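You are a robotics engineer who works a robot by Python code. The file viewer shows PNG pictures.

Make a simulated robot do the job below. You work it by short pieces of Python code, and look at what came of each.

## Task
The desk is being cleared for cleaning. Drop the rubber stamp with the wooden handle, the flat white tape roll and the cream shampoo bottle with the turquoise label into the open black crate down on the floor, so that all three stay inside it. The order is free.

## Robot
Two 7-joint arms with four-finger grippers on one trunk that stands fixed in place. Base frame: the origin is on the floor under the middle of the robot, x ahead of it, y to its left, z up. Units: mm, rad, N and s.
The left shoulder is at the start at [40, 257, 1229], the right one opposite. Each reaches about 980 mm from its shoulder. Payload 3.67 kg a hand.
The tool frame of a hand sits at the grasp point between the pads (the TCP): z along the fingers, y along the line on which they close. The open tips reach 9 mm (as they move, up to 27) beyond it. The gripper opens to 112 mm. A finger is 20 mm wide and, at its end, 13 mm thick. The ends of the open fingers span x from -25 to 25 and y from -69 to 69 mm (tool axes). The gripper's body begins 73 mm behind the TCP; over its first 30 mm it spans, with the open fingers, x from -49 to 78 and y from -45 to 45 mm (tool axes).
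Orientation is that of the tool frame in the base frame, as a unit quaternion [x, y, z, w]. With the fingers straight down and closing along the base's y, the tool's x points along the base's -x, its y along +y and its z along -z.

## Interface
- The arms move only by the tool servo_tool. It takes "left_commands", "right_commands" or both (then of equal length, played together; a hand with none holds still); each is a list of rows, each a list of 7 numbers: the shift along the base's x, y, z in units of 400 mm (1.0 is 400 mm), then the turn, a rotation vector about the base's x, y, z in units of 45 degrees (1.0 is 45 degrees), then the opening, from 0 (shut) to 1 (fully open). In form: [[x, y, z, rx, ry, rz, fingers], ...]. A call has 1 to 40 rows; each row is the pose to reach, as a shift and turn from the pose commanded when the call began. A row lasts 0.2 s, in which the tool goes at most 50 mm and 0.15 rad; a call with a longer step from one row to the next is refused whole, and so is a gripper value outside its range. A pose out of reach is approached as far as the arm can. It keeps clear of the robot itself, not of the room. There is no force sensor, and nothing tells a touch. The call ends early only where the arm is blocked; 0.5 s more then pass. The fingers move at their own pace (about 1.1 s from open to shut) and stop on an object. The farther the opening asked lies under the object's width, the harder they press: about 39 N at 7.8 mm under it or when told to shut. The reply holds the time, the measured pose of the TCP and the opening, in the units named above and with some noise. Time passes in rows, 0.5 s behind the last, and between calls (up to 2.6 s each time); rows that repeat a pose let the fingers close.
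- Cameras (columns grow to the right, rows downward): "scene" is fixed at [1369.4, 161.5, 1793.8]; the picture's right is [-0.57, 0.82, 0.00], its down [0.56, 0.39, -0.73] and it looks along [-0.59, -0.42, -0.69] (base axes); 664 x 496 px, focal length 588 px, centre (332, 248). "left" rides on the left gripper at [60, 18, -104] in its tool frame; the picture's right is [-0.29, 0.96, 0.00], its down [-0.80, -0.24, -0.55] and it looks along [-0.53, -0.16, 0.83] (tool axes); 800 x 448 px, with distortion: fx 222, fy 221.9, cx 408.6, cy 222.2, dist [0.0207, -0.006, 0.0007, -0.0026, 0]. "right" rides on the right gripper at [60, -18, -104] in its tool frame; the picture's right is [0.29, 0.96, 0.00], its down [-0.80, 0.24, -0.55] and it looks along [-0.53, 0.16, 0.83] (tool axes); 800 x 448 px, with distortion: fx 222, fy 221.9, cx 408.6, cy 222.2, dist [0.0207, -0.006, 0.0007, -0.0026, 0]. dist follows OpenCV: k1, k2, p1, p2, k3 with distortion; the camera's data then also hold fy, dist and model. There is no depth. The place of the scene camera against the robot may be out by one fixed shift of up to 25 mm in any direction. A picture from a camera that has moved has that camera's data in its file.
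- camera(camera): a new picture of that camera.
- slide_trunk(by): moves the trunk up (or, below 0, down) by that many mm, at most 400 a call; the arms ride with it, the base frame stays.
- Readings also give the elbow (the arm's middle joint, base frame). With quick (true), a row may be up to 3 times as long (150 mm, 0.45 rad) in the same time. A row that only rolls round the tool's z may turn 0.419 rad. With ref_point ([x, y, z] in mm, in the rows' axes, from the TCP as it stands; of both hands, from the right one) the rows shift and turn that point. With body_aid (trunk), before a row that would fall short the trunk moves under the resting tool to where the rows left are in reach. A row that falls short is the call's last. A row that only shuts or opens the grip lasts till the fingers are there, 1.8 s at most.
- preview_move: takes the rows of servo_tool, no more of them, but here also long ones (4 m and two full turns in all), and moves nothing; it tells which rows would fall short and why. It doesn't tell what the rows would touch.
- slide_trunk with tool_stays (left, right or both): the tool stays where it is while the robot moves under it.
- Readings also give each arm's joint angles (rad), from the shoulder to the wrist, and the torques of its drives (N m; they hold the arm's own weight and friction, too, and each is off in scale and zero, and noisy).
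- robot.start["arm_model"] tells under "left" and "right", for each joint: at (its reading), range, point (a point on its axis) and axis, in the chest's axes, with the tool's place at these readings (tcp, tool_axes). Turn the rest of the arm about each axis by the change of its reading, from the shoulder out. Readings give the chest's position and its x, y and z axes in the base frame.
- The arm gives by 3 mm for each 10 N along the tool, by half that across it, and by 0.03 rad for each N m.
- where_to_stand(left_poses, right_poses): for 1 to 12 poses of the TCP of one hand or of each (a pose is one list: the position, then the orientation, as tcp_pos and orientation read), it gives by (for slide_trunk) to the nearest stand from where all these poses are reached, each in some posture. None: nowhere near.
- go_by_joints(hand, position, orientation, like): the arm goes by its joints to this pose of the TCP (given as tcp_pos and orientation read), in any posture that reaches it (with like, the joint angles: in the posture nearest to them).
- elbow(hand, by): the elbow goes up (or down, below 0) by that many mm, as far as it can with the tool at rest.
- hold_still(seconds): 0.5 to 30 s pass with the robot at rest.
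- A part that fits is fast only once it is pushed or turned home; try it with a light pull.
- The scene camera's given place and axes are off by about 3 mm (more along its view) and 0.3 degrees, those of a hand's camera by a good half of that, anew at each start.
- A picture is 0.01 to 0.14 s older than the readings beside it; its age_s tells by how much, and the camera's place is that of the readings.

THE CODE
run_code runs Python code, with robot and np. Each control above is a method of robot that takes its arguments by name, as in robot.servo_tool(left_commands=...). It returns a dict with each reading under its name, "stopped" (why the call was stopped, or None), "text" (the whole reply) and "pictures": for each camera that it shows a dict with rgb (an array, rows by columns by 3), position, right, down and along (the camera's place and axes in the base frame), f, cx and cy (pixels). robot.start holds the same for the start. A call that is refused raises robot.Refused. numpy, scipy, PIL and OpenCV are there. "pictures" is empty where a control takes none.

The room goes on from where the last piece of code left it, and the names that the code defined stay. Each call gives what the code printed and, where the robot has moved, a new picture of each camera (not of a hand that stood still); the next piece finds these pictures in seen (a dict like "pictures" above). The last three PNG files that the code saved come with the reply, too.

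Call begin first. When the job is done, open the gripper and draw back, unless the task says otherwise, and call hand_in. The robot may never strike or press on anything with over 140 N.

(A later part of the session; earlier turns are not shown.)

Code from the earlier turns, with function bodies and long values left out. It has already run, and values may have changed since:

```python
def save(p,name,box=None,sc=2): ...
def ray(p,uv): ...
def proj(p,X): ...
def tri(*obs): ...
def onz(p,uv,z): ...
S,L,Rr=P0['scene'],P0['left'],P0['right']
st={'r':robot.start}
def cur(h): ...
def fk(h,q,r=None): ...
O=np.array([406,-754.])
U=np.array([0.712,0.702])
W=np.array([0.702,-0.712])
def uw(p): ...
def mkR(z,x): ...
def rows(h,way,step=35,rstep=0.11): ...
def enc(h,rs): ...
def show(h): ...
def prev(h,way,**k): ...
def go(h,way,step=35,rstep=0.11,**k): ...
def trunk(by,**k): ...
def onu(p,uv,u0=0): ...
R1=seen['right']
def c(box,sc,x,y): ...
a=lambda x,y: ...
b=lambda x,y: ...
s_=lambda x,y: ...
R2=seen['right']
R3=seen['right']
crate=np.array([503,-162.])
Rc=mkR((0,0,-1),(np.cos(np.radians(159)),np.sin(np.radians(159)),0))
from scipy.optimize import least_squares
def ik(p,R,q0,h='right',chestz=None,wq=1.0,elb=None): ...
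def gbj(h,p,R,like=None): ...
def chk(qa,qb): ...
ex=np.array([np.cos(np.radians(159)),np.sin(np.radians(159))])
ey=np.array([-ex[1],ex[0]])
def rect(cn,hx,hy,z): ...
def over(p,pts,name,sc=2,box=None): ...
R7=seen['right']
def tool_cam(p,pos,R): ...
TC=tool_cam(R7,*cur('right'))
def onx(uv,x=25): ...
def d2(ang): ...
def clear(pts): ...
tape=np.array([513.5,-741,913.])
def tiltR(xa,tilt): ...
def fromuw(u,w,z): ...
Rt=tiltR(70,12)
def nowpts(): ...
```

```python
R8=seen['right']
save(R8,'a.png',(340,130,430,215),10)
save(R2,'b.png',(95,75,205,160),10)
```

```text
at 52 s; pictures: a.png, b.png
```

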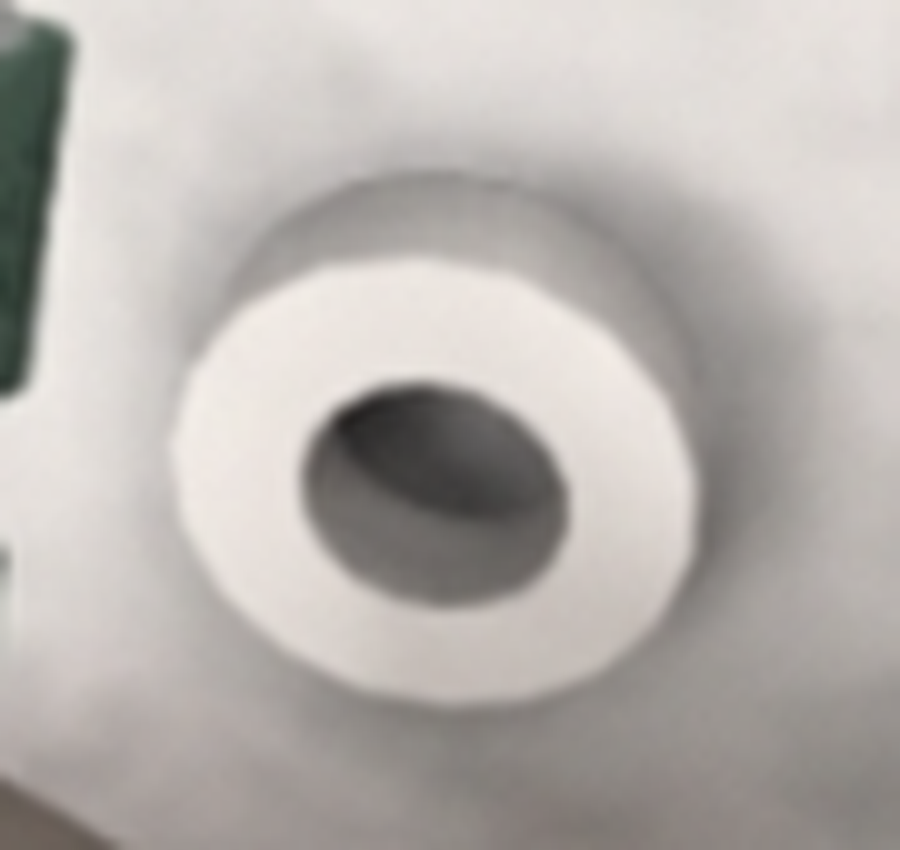

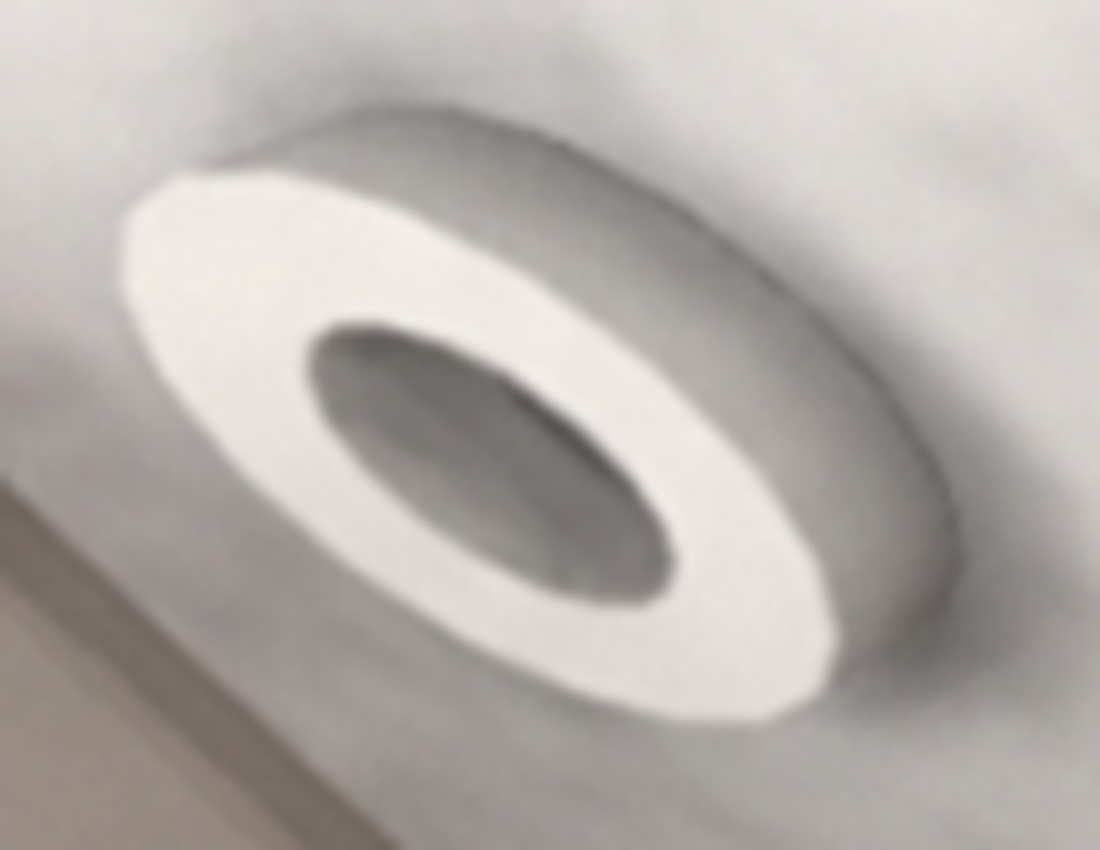

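```python
a8=lambda x,y:c((340,130),10,x,y); b2=lambda x,y:c((95,75),10,x,y)
top=[(R8,a8(*q)) for q in [(172,450),(230,315),(420,258),(600,320),(695,490),(650,635),(460,707),(260,635)]]+[(R2,b2(*q)) for q in [(122,260),(250,170),(500,255),(750,450),(838,640),(750,721),(500,660),(250,480)]]+[(R1,b(*q)) for q in [(580,560),(600,500),(680,473),(800,520),(900,630),(930,720),(910,795),(840,827),(720,790),(615,670)]]
bot=[(R8,a8(*q)) for q in [(300,207),(440,172),(570,200),(660,285)]]+[(R2,b2(*q)) for q in [(420,106),(600,165),(800,300),(940,470)]]+[(R1,b(*q)) for q in [(760,437),(900,530),(965,660)]]
def f(x): return [np.linalg.norm(onz(p,u,x[3])[:2]-x[:2])-x[2] for p,u in top]+[np.linalg.norm(onz(p,u,x[4])[:2]-x[:2])-x[2] for p,u in bot]
def onz(p,uv,z):
    o,d=ray(p,uv);return (o+d*(z-o[2])/d[2])
s=least_squares(f,[513,-741,27,903,885]);print(s.x.round(1),np.round(s.fun,1))
print(tri((R8,a8(437,494)),(R2,b2(490,466)),(R1,b(757,660))))
```

```text
[ 514.  -735.7   27.1  908.9  891.8] [-0.3  0.6  0.6  1.2  0.1  0.1 -0.5 -0.2 -0.2 -0.3  0.3  0.9 -0.4 -0.6
  0.5  0.4  0.5  0.7  0.  -0.8 -1.2 -1.1 -0.8 -0.2  0.7 -0.5  0.4  0.8
  1.6  0.7 -0.3 -0.5 -0.1  0.2 -0.2 -1.  -0.8]
(array([ 513.4, -735.7,  908.6]), [1.3, 0.4, 1.0])
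at 52 s; pictures: none, as the robot has not moved
```

```python
zt=Rt.as_matrix()[:,2];G=np.array([514,-736,903])-20*zt
go('right',[(G-50*zt,Rt,0.70),(None,None,None)],step=20)
print(uw(nowpts()),clear(nowpts()))
R9=robot.camera(camera='right')['pictures']['right']
def circ(cn,r,z,n=24): return np.array([[cn[0]+r*np.cos(t),cn[1]+r*np.sin(t),z] for t in np.linspace(0,2*np.pi,n,endpoint=False)])
over(R9,np.r_[circ((514,-736),27.1,908.9),circ((514,-736),27.1,891.8)],'a.png',5,(310,90,530,250))
```

```text
right tcp [ 518.4 -722.2  974. ] err [-0.6  0.1  2.5] rot err 0.32 open 78.0 elbow [139.5, -590.0, 1222.5] q [0.775, 1.292, -0.784, 1.218, 1.178, -1.548, 1.777] chest z 1289.2 stopped None
[[ 143.5 -666.  1290.4]
 [  90.6 -612.3 1290.4]
 [  33.9 -525.8 1269.7]
 [ -71.5 -306.3 1222. ]
 [ -20.7 -185.4 1208.6]
 [ 141.6   31.9 1192.9]
 [ 131.5   37.1 1139.1]
 [ 101.2   52.8  976.1]] 94.0
at 53 s; pictures: scene, right, a.png
```

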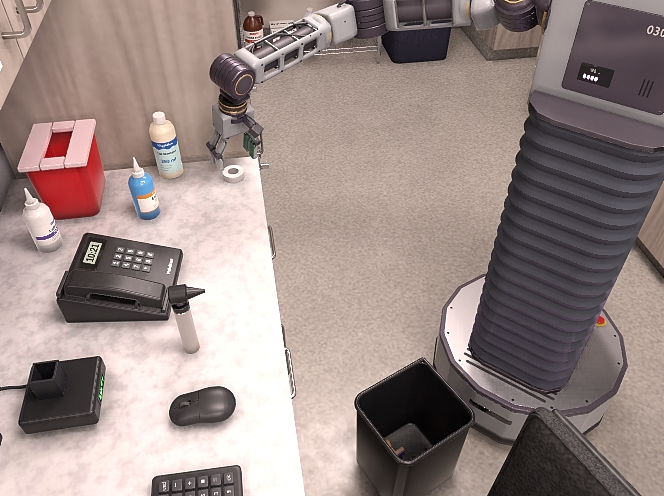

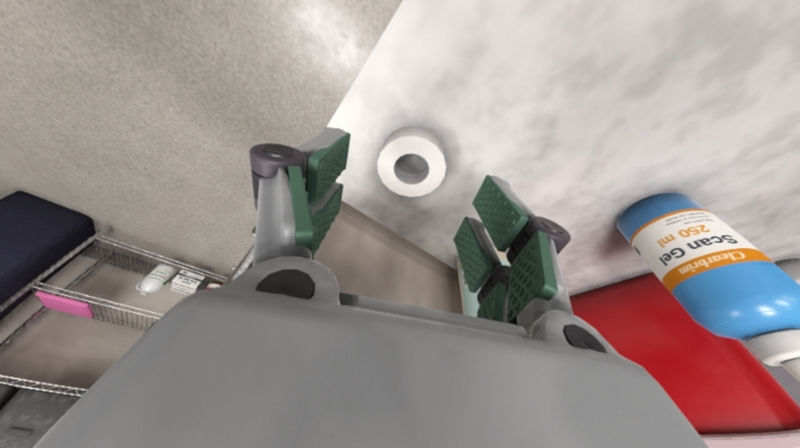

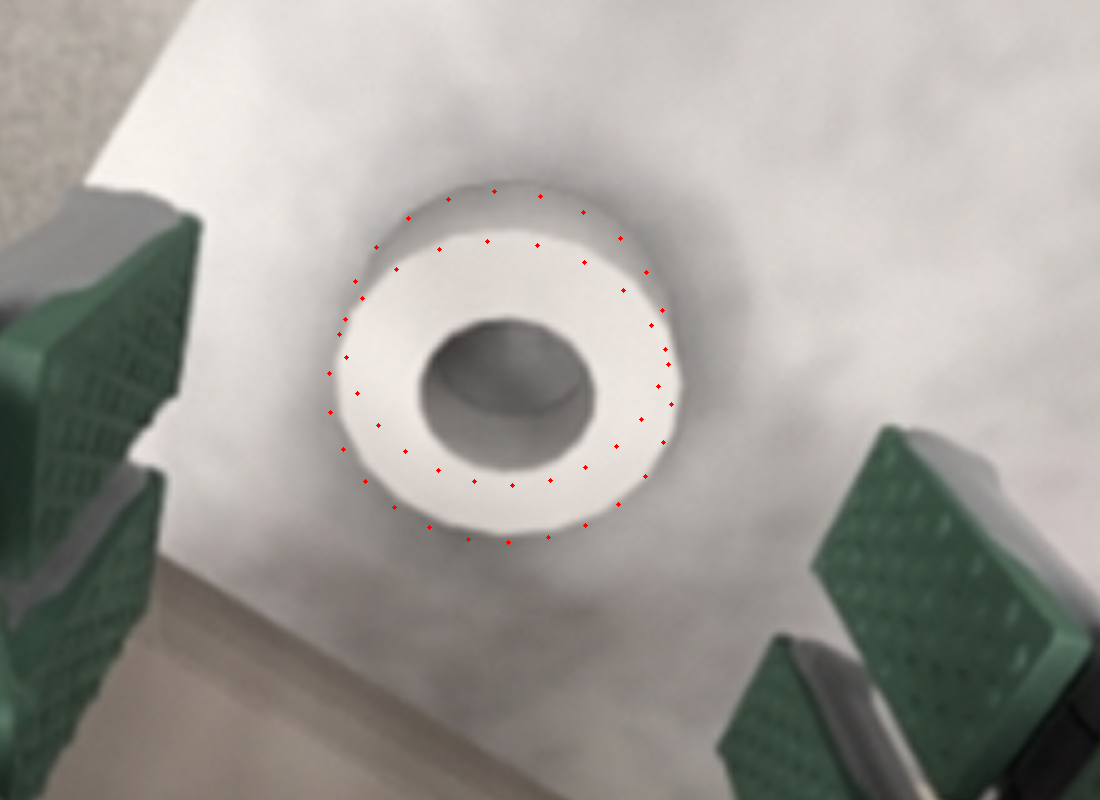

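```python
M=Rt.as_matrix();G=G+1.3*M[:,1]+1.0*M[:,0]+np.array([0,0,-1.])
go('right',[(G,Rt,None),(None,None,None),(None,None,None)],step=12)
t0=st['r']['right_joint torques']
p=robot.camera(camera='right')['pictures']['right'];save(p,'a.png',(250,90,600,340),3)
go('right',[(None,None,0.0),(None,None,0.0)])
print(t0,st['r']['right_joint torques'])
```

```text
right tcp [ 514.4 -732.6  922.4] err [-2.6 -1.   1. ] rot err 0.2 open 78.0 elbow [145.0, -583.2, 1203.8] q [0.719, 1.25, -0.796, 1.145, 1.166, -1.456, 1.754] chest z 1289.2 stopped None
right tcp [ 516.2 -731.7  922.5] err [-0.8 -0.1  1.1] rot err 0.21 open 49.9 elbow [144.5, -583.2, 1203.9] q [0.719, 1.248, -0.794, 1.145, 1.164, -1.457, 1.756] chest z 1289.2 stopped None
[22.13, 18.44, 9.03, 0.85, -0.3, 0.02, -0.07] [23.9, 17.3, 8.87, 0.68, -0.41, -0.17, -0.18]
at 56 s; pictures: scene, right, a.png
```

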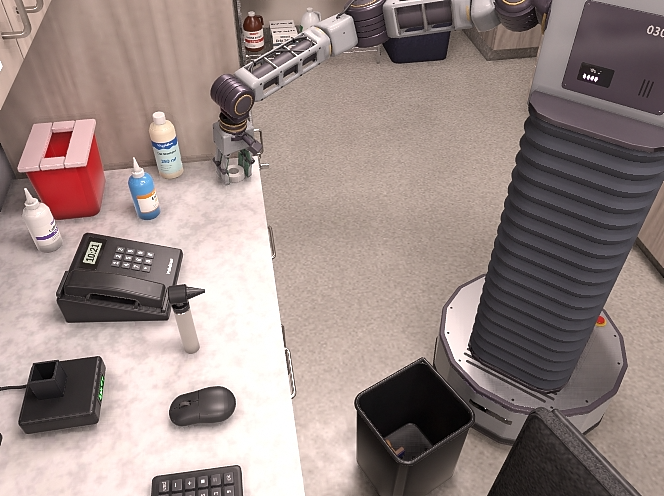

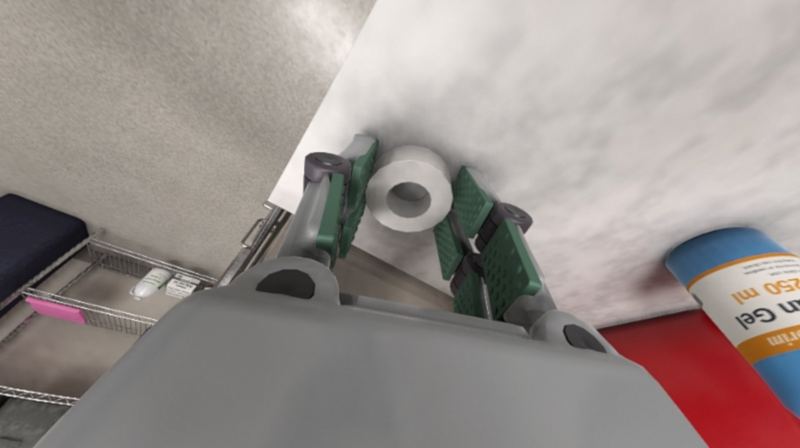

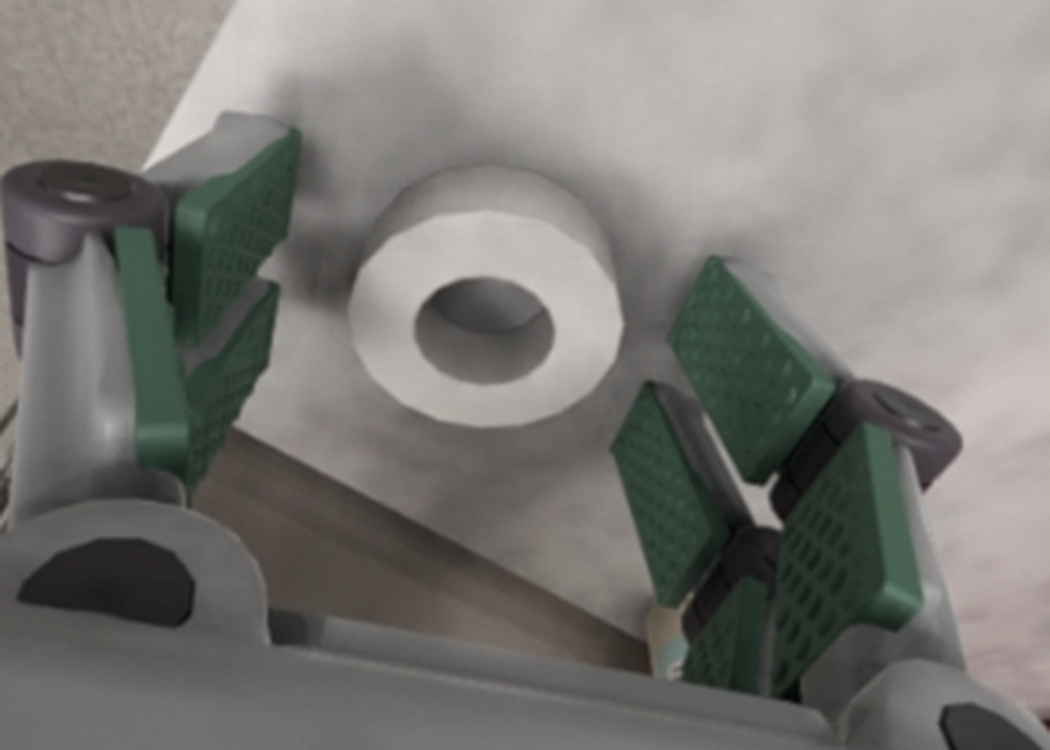

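```python
go('right',[(G-30*zt,None,None),(fromuw(170,70,980),None,None)],step=15)
```

```text
right tcp [ 575.3 -686.5  980.8] err [-0.9 -2.   0.8] rot err 0.31 open 49.9 elbow [191.3, -563.1, 1203.9] q [0.916, 1.119, -0.806, 1.108, 1.054, -1.628, 1.792] chest z 1291.6 stopped None
at 59 s; pictures: scene, right
```

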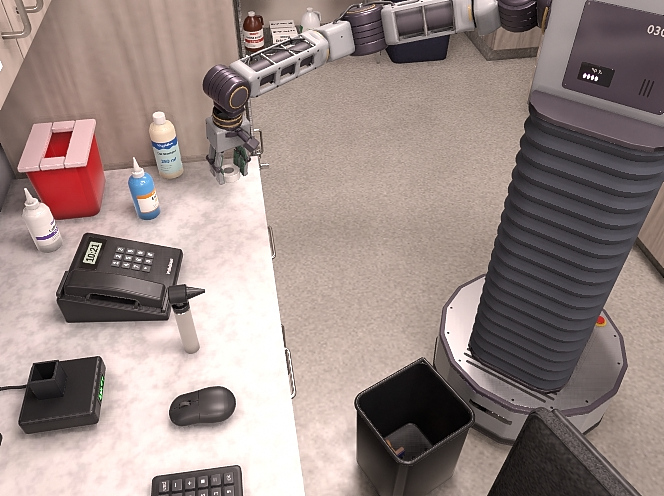

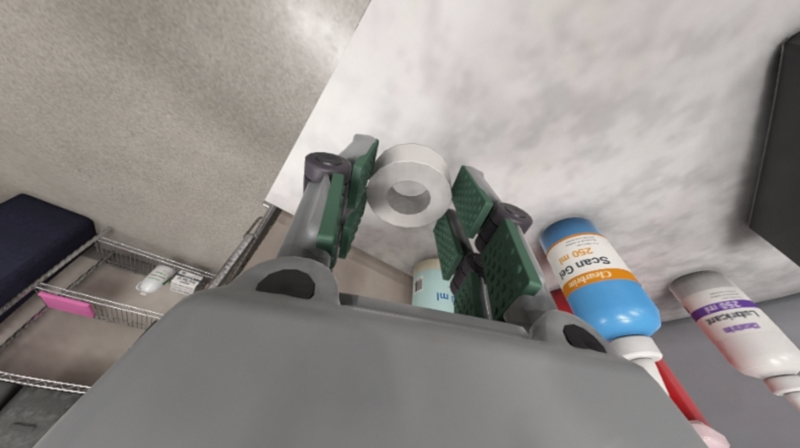

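```python
xy=crate-ex*25+ey*5
if go('right',[((560,-500,1000),tiltR(110,8),None),((*xy,950),Rc,None)],step=25,rstep=0.08) and st['r']['right_opening']>45:
    trunk(-400);show('right')
    prev('right',[((*xy,420),Rc,None),((*xy,110),Rc,None)])
```

```text
right tcp [ 524.4 -174.1  951.7] err [-0.1  1.5  1.7] rot err 0.34 open 49.9 elbow [261.3, -480.4, 1128.7] q [0.888, 0.764, -1.038, 1.869, 1.124, -1.716, 1.311] chest z 1288.2 stopped None
trunk [3.5, 1.2, 891.0] None [-10.0, 504.0]
right tcp [ 523.  -174.9  553. ] err [0. 0. 0.] rot err 0.0 open 49.9 elbow [262.5, -483.6, 731.8] q [0.897, 0.768, -1.052, 1.868, 1.127, -1.707, 1.309] chest z 891.0 stopped None
13 rows: every row is in reach
at 69 s; pictures: scene, right, left
```

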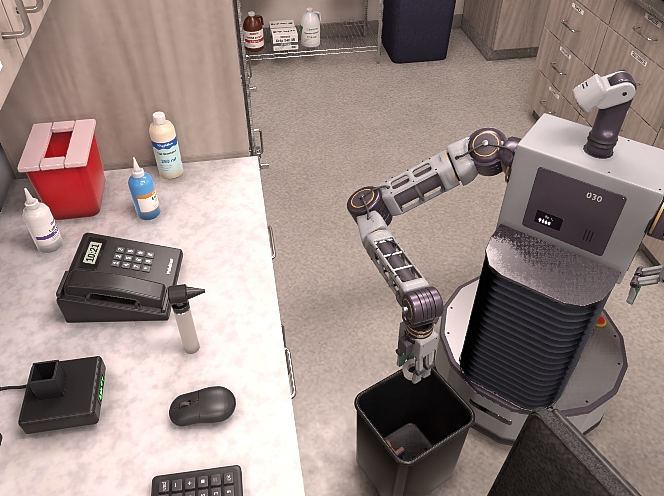

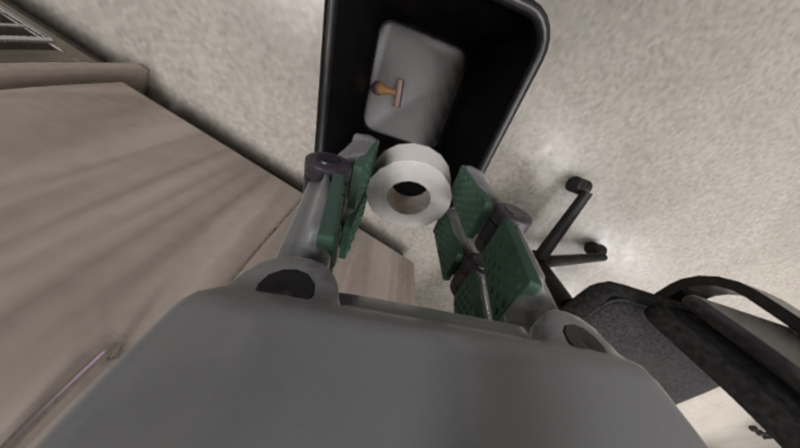

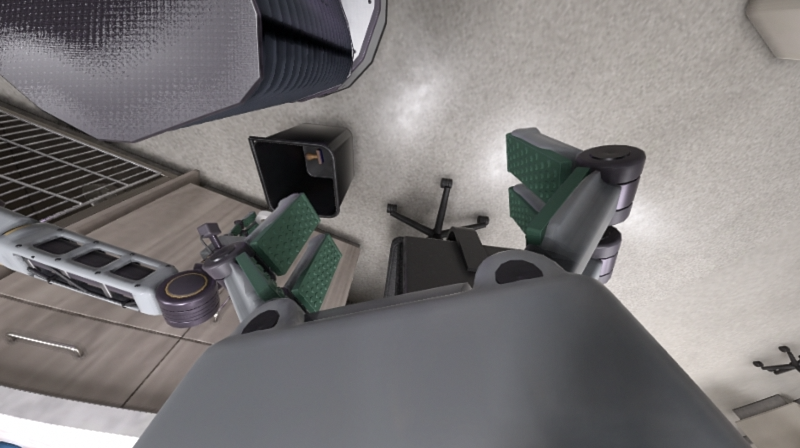

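```python
if go('right',[((*xy,420),Rc,None),((*xy,115),Rc,None),(None,None,None)],step=25):
    go('right',[(None,None,0.68),(None,None,None),(None,None,None)])
    go('right',[((*xy,420),Rc,None)],step=30)
```

```text
right tcp [ 525.2 -177.5  114.5] err [ 0.7 -1.9 -0.5] rot err 0.31 open 49.9 elbow [249.9, -288.5, 610.5] q [0.62, 0.185, -1.234, 0.583, 0.887, -0.874, 0.853] chest z 889.6 stopped None
right tcp [ 525.4 -175.9  113.8] err [ 0.9 -0.3 -1.2] rot err 0.4 open 75.5 elbow [255.5, -289.2, 610.7] q [0.62, 0.182, -1.234, 0.576, 0.887, -0.874, 0.853] chest z 889.6 stopped None
right tcp [ 525.  -176.7  419.2] err [ 0.5 -1.1 -0.8] rot err 0.31 open 75.5 elbow [250.1, -463.7, 696.3] q [0.768, 0.71, -1.152, 1.691, 0.972, -1.492, 1.243] chest z 890.0 stopped None
at 78 s; pictures: scene, right
```

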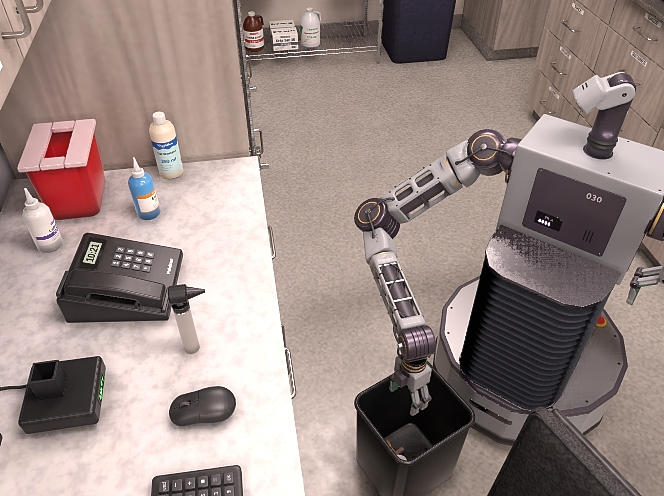

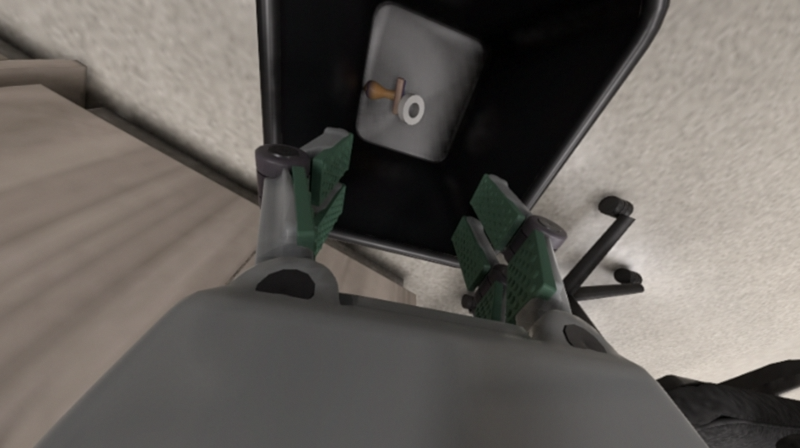

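```python
go('right',[((510,-230,640),Rc,0.72)],step=40)
trunk(400)
e2=lambda x,y:c((80,180),6,x,y)
def sil(obs,x0):
    def f(x):
        o_=[]
        for p,u in obs:
            o,d=ray(p,u);n=np.array([-d[1],d[0]]);n/=np.linalg.norm(n);o_.append(abs((x[:2]-o[:2])@n)-x[2])
        return o_
    s=least_squares(f,x0);return s.x.round(1),np.round(s.fun,1)
obs=[(R2,e2(*q)) for q in [(690,180),(560,310),(410,455),(320,540),(965,285),(890,400),(780,535),(690,650)]]
obs+=[(Rr,u) for u in [(140,148),(100,160),(120,199.5),(150,185)]]+[(R8,u) for u in [(430,260),(430.5,300)]]
x,res=sil(obs,[592,-885,28]);print(x,res,uw([[x[0],x[1],0]]))
print('cap',tri((R2,e2(228,922)),(Rr,(59.5,198))))
print('wall',uw(np.array([onz(R2,e2(*q),891) for q in [(460,0),(665,190),(900,400),(1030,520)]]+[onz(R8,u,891) for u in [(340,207),(428,260)]]+[onz(R9,u,891) for u in [(345,203),(455,270)]])))
save(R3,'a.png',(0,200,230,448),4)
save(R9,'b.png',(560,170,800,448),3)
```

```text
right tcp [ 508.3 -231.3  639.7] err [-1.7 -1.3 -0.3] rot err 0.31 open 80.9 elbow [242.6, -518.7, 770.5] q [0.963, 0.918, -0.937, 1.981, 1.285, -1.822, 1.279] chest z 890.0 stopped None
trunk [5.2, -1.5, 1287.5] None [-410.0, 104.0]
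[ 593.1 -879.1   29.4] [ 0.8  0.3  0.5  0.8 -0.7  1.8  0.8  0.7 -0.8 -1.7 -0.4 -2.3  0.1  0.1] [[ 45.4 220.4   0. ]]
cap (array([ 592.6, -878. , 1059.1]), [0.4, 0.4])
wall [[  6.5 147.7 891. ]
 [  6.4 207.4 891. ]
 [  9.  298.  891. ]
 [  9.7 367.9 891. ]
 [  7.3  53.7 891. ]
 [  8.3 211.9 891. ]
 [  7.2  47.4 891. ]
 [  8.9 218.1 891. ]]
at 85 s; pictures: scene, right, left, a.png, b.png
```

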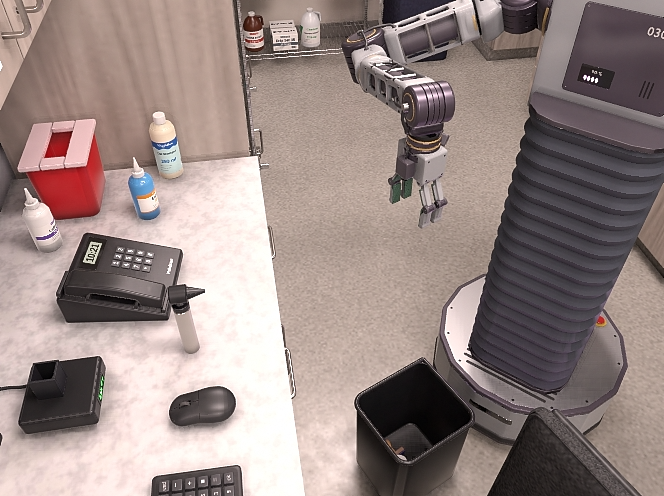

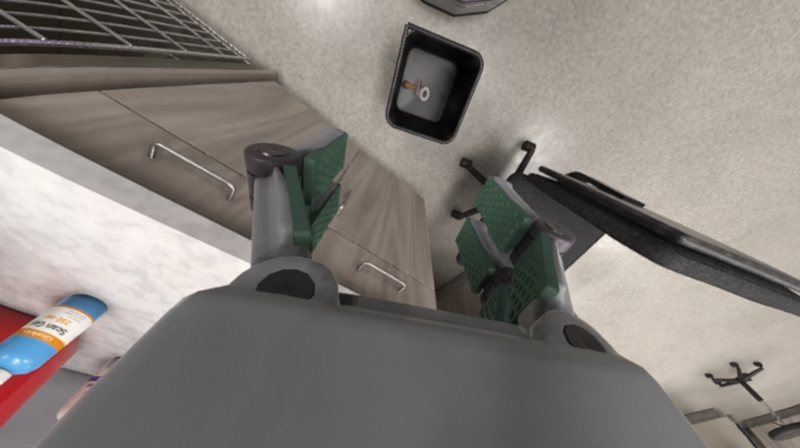

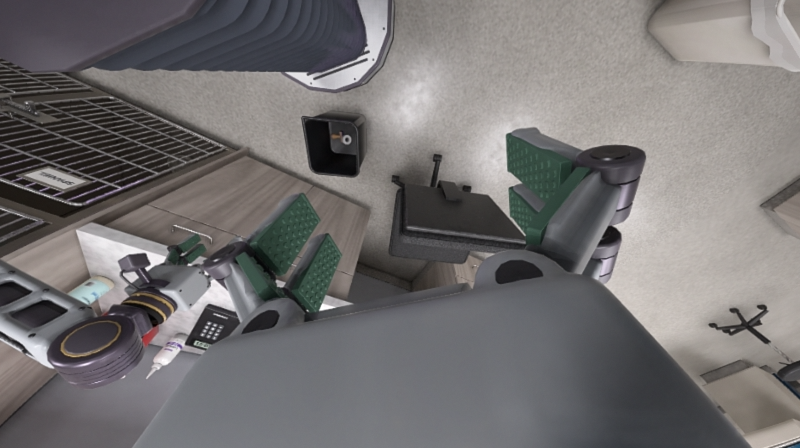

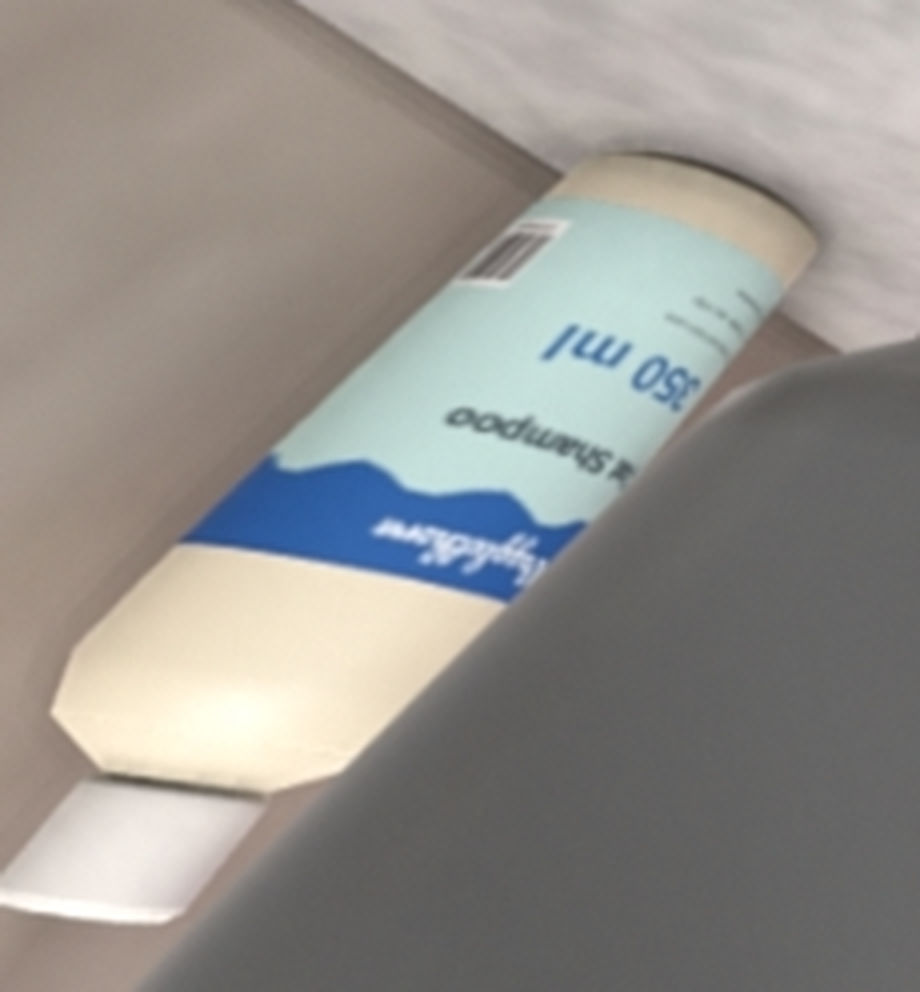

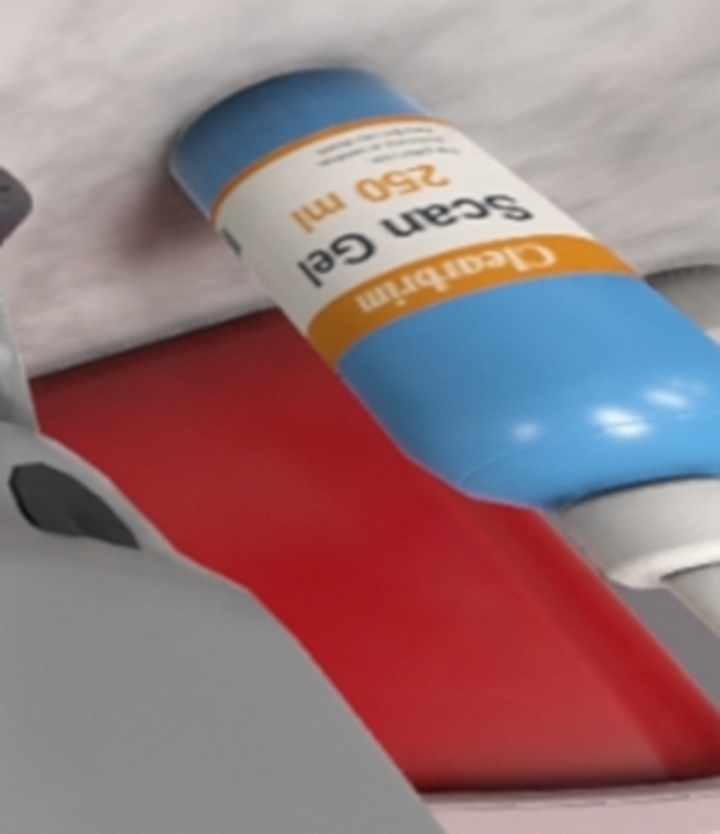

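```python
B=np.array([593,-878.5,978.])
def sideR(phi,th):
    ph,t=np.radians(phi),np.radians(th);h=-U*np.cos(ph)+W*np.sin(ph)
    return mkR((*(h*np.cos(t)),-np.sin(t)),(0,0,1))
for cz in (1050,1100,1150,1200):
  for phi in (27,30,34):
    Rb=sideR(phi,6);zb=Rb.as_matrix()[:,2]
    q,pts,e=ik(B-13*zb,Rb,[1.3,0.6,-1.2,0.8,-1.0,-1.3,0.0],chestz=cz,wq=0.3);print(cz,phi,q.round(2),pts[3].round(),pts[5].round(),round(e,1))
```

```text
1050 27 [ 1.31  0.78 -0.93  0.47 -0.38 -1.52 -1.61] [ 305. -484. 1003.] [ 667. -657. 1002.] 0.0
1050 30 [ 1.27  0.87 -0.98  0.63 -0.29 -1.54 -1.62] [ 282. -507.  996.] [ 655. -654. 1002.] 0.0
1050 34 [ 1.24  0.96 -1.04  0.79 -0.2  -1.54 -1.62] [ 257. -528.  995.] [ 639. -650. 1002.] 0.0
1100 27 [ 1.27  0.72 -0.89  0.36 -0.42 -1.46 -1.53] [ 315. -468. 1038.] [ 667. -657. 1002.] 0.0
1100 30 [ 1.2   0.83 -0.96  0.57 -0.3  -1.51 -1.55] [ 287. -497. 1027.] [ 655. -654. 1002.] 0.0
1100 34 [ 1.17  0.93 -1.03  0.74 -0.21 -1.52 -1.54] [ 260. -521. 1027.] [ 639. -650. 1002.] 0.0
1150 27 [ 1.28  0.64 -1.04  0.17 -0.31 -1.37 -1.42] [ 332. -442. 1082.] [ 662. -655. 1003.] 4.0
1150 30 [ 1.16  0.75 -0.91  0.44 -0.36 -1.44 -1.47] [ 300. -477. 1062.] [ 655. -654. 1002.] 0.0
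1150 34 [ 1.11  0.88 -1.    0.65 -0.24 -1.47 -1.47] [ 268. -508. 1058.] [ 639. -650. 1002.] 0.0
1200 27 [ 1.22  0.63 -1.16  0.17 -0.18 -1.36 -1.34] [ 327. -440. 1110.] [ 653. -650. 1007.] 13.3
1200 30 [ 1.2   0.63 -1.04  0.17 -0.3  -1.32 -1.35] [ 326. -441. 1109.] [ 651. -652. 1004.] 4.0
1200 34 [ 1.07  0.78 -0.95  0.5  -0.31 -1.39 -1.4 ] [ 284. -485. 1089.] [ 639. -650. 1002.] 0.0
at 85 s; pictures: none, as the robot has not moved
```

```python
Rb=sideR(30,6);zb=Rb.as_matrix()[:,2]
Rmid=sideR(45,60)
way=[((520,-400,1100),Rmid,0.62),(fromuw(215,40,1230),Rb,None)]
r=prev('right',way)
q=np.array(st['r']['right_joint angles'])
for p_,R_,g_ in rows('right',way)[::3]:
    q,pts,e=ik(p_,R_,q);print(q.round(2),uw(pts[[3,5,7]]).round().tolist(),round(e,1))
```

```text
27 rows: every row is in reach
[ 0.98  0.91 -0.95  1.95  1.3  -1.85  1.15] [[52.0, -280.0, 1175.0], [443.0, -291.0, 1263.0], [434.0, -292.0, 1042.0]] 0.0
[ 1.04  0.92 -0.98  1.89  1.32 -1.94  0.8 ] [[55.0, -276.0, 1187.0], [447.0, -272.0, 1271.0], [416.0, -271.0, 1052.0]] 0.0
[ 1.16  0.95 -1.1   1.86  1.34 -1.99  0.46] [[53.0, -269.0, 1212.0], [448.0, -260.0, 1278.0], [397.0, -250.0, 1062.0]] 0.0
[ 1.32  0.99 -1.29  1.85  1.36 -1.99  0.12] [[47.0, -264.0, 1244.0], [446.0, -253.0, 1282.0], [379.0, -228.0, 1073.0]] 0.0
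[ 1.44  1.03 -1.42  1.86  1.32 -1.99 -0.23] [[38.0, -263.0, 1267.0], [438.0, -250.0, 1286.0], [360.0, -207.0, 1083.0]] 0.0
[ 1.49  1.08 -1.47  1.9   1.24 -1.99 -0.59] [[22.0, -266.0, 1277.0], [422.0, -250.0, 1289.0], [342.0, -186.0, 1093.0]] 0.0
[ 1.68  1.1  -1.69  1.89  1.17 -1.99 -0.85] [[14.0, -268.0, 1307.0], [413.0, -236.0, 1294.0], [317.0, -148.0, 1114.0]] 0.0
[ 2.07  0.97 -2.21  1.72  1.14 -1.99 -0.89] [[41.0, -274.0, 1379.0], [422.0, -186.0, 1288.0], [279.0, -78.0, 1158.0]] 0.0
[ 2.17  0.83 -2.48  1.52  1.03 -1.99 -0.97] [[78.0, -280.0, 1410.0], [418.0, -121.0, 1269.0], [240.0, -7.0, 1201.0]] 0.0
at 85 s; pictures: scene
```

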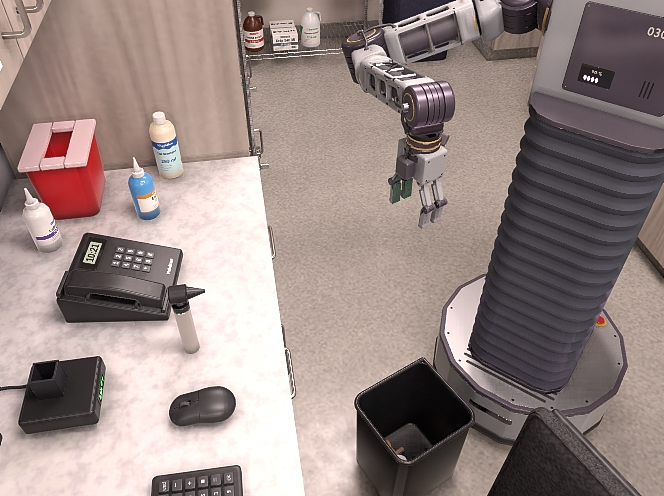

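```python
way=[(fromuw(330,-120,1070),sideR(110,60),0.62),(fromuw(290,90,1180),sideR(85,15),None),(fromuw(170,110,1230),sideR(45,6),None)]
r=prev('right',way)
q=np.array(st['r']['right_joint angles'])
for p_,R_,g_ in rows('right',way)[::3]:
    q,pts,e=ik(p_,R_,q);print(q.round(2),uw(pts[[3,5,7]]).round().tolist(),round(e,1))
```

```text
17 rows: every row is in reach
[ 0.98  0.91 -0.95  1.95  1.28 -1.84  1.16] [[53.0, -280.0, 1174.0], [444.0, -296.0, 1261.0], [437.0, -292.0, 1040.0]] 0.0
[ 1.03  0.92 -1.    1.93  1.26 -1.89  0.82] [[54.0, -276.0, 1185.0], [446.0, -288.0, 1263.0], [425.0, -273.0, 1043.0]] 0.0
[ 1.08  0.94 -1.06  1.93  1.21 -1.92  0.48] [[50.0, -274.0, 1195.0], [445.0, -284.0, 1263.0], [413.0, -254.0, 1046.0]] 0.0
[ 1.12  0.98 -1.11  1.94  1.16 -1.91  0.14] [[41.0, -272.0, 1206.0], [438.0, -283.0, 1263.0], [401.0, -235.0, 1050.0]] 0.0
[ 1.15  1.03 -1.15  1.97  1.1  -1.88 -0.2 ] [[26.0, -272.0, 1217.0], [424.0, -282.0, 1262.0], [389.0, -216.0, 1053.0]] 0.0
[ 1.17  1.1  -1.19  2.01  1.04 -1.82 -0.54] [[6.0, -274.0, 1228.0], [405.0, -279.0, 1260.0], [377.0, -197.0, 1056.0]] 0.0
[ 1.18  1.18 -1.22  2.05  0.99 -1.72 -0.89] [[-19.0, -280.0, 1239.0], [381.0, -273.0, 1259.0], [366.0, -178.0, 1060.0]] 0.0
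[ 1.19  1.27 -1.23  2.08  0.97 -1.6  -1.24] [[-47.0, -289.0, 1250.0], [353.0, -263.0, 1258.0], [354.0, -158.0, 1063.0]] 0.0
[ 1.19  1.36 -1.24  2.09  0.98 -1.46 -1.61] [[-75.0, -301.0, 1261.0], [322.0, -246.0, 1259.0], [342.0, -139.0, 1067.0]] 0.0
[ 1.19  1.44 -1.24  2.08  1.03 -1.31 -2.  ] [[-99.0, -314.0, 1271.0], [292.0, -224.0, 1262.0], [330.0, -120.0, 1070.0]] 0.0
[ 1.2   1.43 -1.24  2.02  0.75 -1.31 -1.87] [[-96.0, -312.0, 1271.0], [291.0, -204.0, 1263.0], [317.0, -50.0, 1107.0]] 0.0
[ 1.2   1.38 -1.25  1.91  0.46 -1.31 -1.75] [[-82.0, -304.0, 1264.0], [297.0, -172.0, 1254.0], [303.0, 20.0, 1143.0]] 0.0
[ 1.21  1.29 -1.27  1.73  0.16 -1.3  -1.61] [[-55.0, -292.0, 1254.0], [309.0, -123.0, 1237.0], [290.0, 90.0, 1180.0]] 0.0
[ 1.23  1.23 -1.27  1.64  0.09 -1.57 -1.58] [[-36.0, -284.0, 1251.0], [321.0, -102.0, 1244.0], [238.0, 98.0, 1201.0]] 0.0
[ 1.27  1.17 -1.27  1.48  0.01 -1.78 -1.56] [[-13.0, -276.0, 1250.0], [326.0, -63.0, 1251.0], [187.0, 107.0, 1223.0]] 0.0
at 85 s; pictures: scene
```

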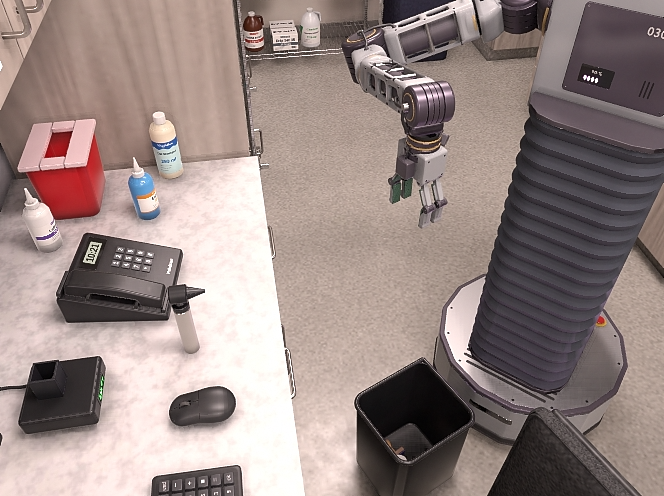

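```python
if go('right',way):
    print(uw(nowpts()))
```

```text
right tcp [ 602.7 -713.7 1229.7] err [-1.6 -0.7 -0.3] rot err 0.56 open 69.7 elbow [208.4, -567.5, 1251.7] q [1.302, 1.155, -1.283, 1.438, -0.005, -1.843, -1.571] chest z 1287.7 stopped None
[[ 143.1 -666.3 1288.9]
 [  90.2 -612.5 1289. ]
 [  51.7 -515.  1277.8]
 [  -8.1 -275.5 1253. ]
 [  87.6 -184.8 1252.7]
 [ 324.3  -51.7 1259.7]
 [ 285.7  -12.9 1253.8]
 [ 168.9  104.4 1235.8]]
at 95 s; pictures: scene, right
```

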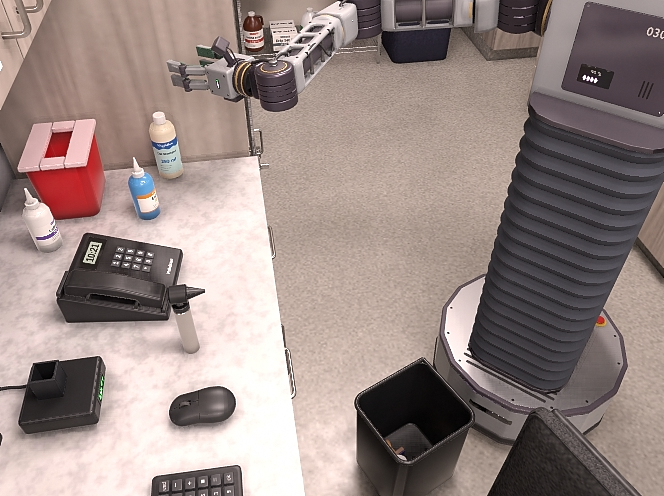

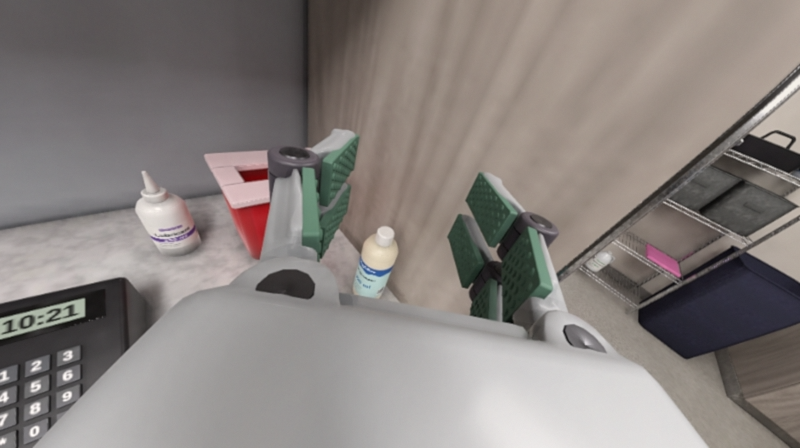

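```python
R10=seen['right']
trunk(-200);show('right')
pre=B-125*zb
prev('right',[(pre,Rb,None),(B-13*zb,Rb,None)])
go('right',[(pre,Rb,None),(None,None,None)],step=20,rstep=0.07)
print(uw(nowpts()))
```

```text
trunk [4.3, -2.1, 1087.5] None [-210.0, 304.0]
right tcp [ 603.3 -713.3 1031.8] err [0. 0. 0.] rot err 0.0 open 69.7 elbow [206.3, -563.4, 1055.4] q [1.309, 1.155, -1.292, 1.436, -0.002, -1.843, -1.567] chest z 1087.5 stopped None
7 rows: every row is in reach
right tcp [ 625.4 -758.3  990. ] err [-0.6  0.4 -1.1] rot err 0.7 open 69.7 elbow [283.7, -508.8, 1039.8] q [1.328, 0.874, -1.299, 0.873, -0.056, -1.824, -1.506] chest z 1087.5 stopped None
[[ 142.  -665.3 1088.7]
 [  89.1 -611.5 1088.8]
 [  79.1 -507.8 1072.6]
 [  87.7 -262.3 1037.6]
 [ 154.  -148.8 1027.5]
 [ 343.7   45.5 1017.8]
 [ 296.1   72.5 1012.3]
 [ 151.9  154.   995.3]]
at 100 s; pictures: scene, right, left
```

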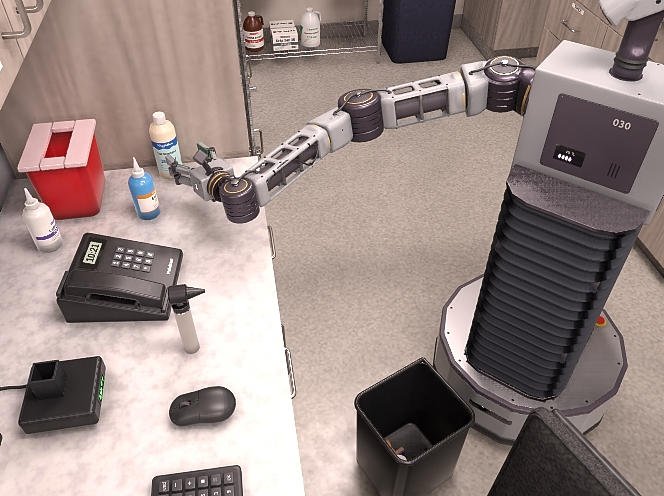

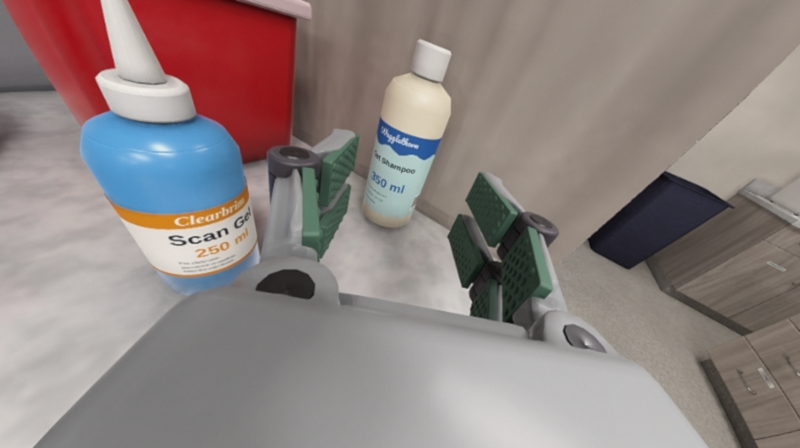

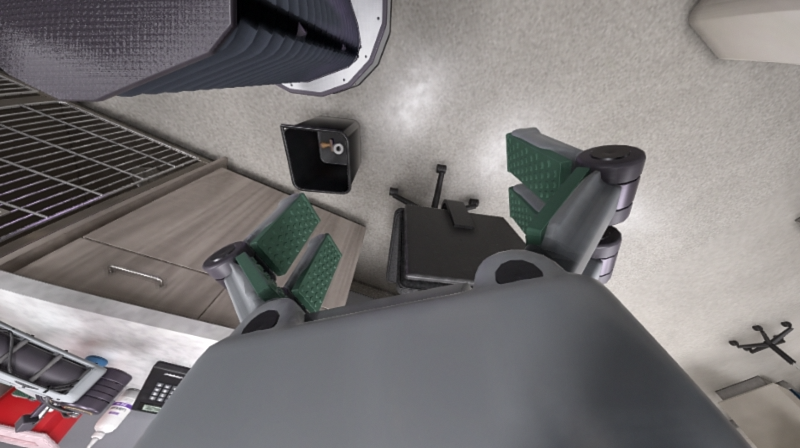

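```python
R11=seen['right']
def model(): return np.r_[circ(B[:2],29,891),circ(B[:2],29,978),circ(B[:2],29,1015),circ(B[:2],14.5,1059,12),np.array([fromuw(8,w_,891) for w_ in range(100,400,10)])]
over(R11,model(),'a.png',5,(290,20,530,260))
save(R11,'b.png',(290,20,530,260),5)
```

```text
at 100 s; pictures: a.png, b.png
```

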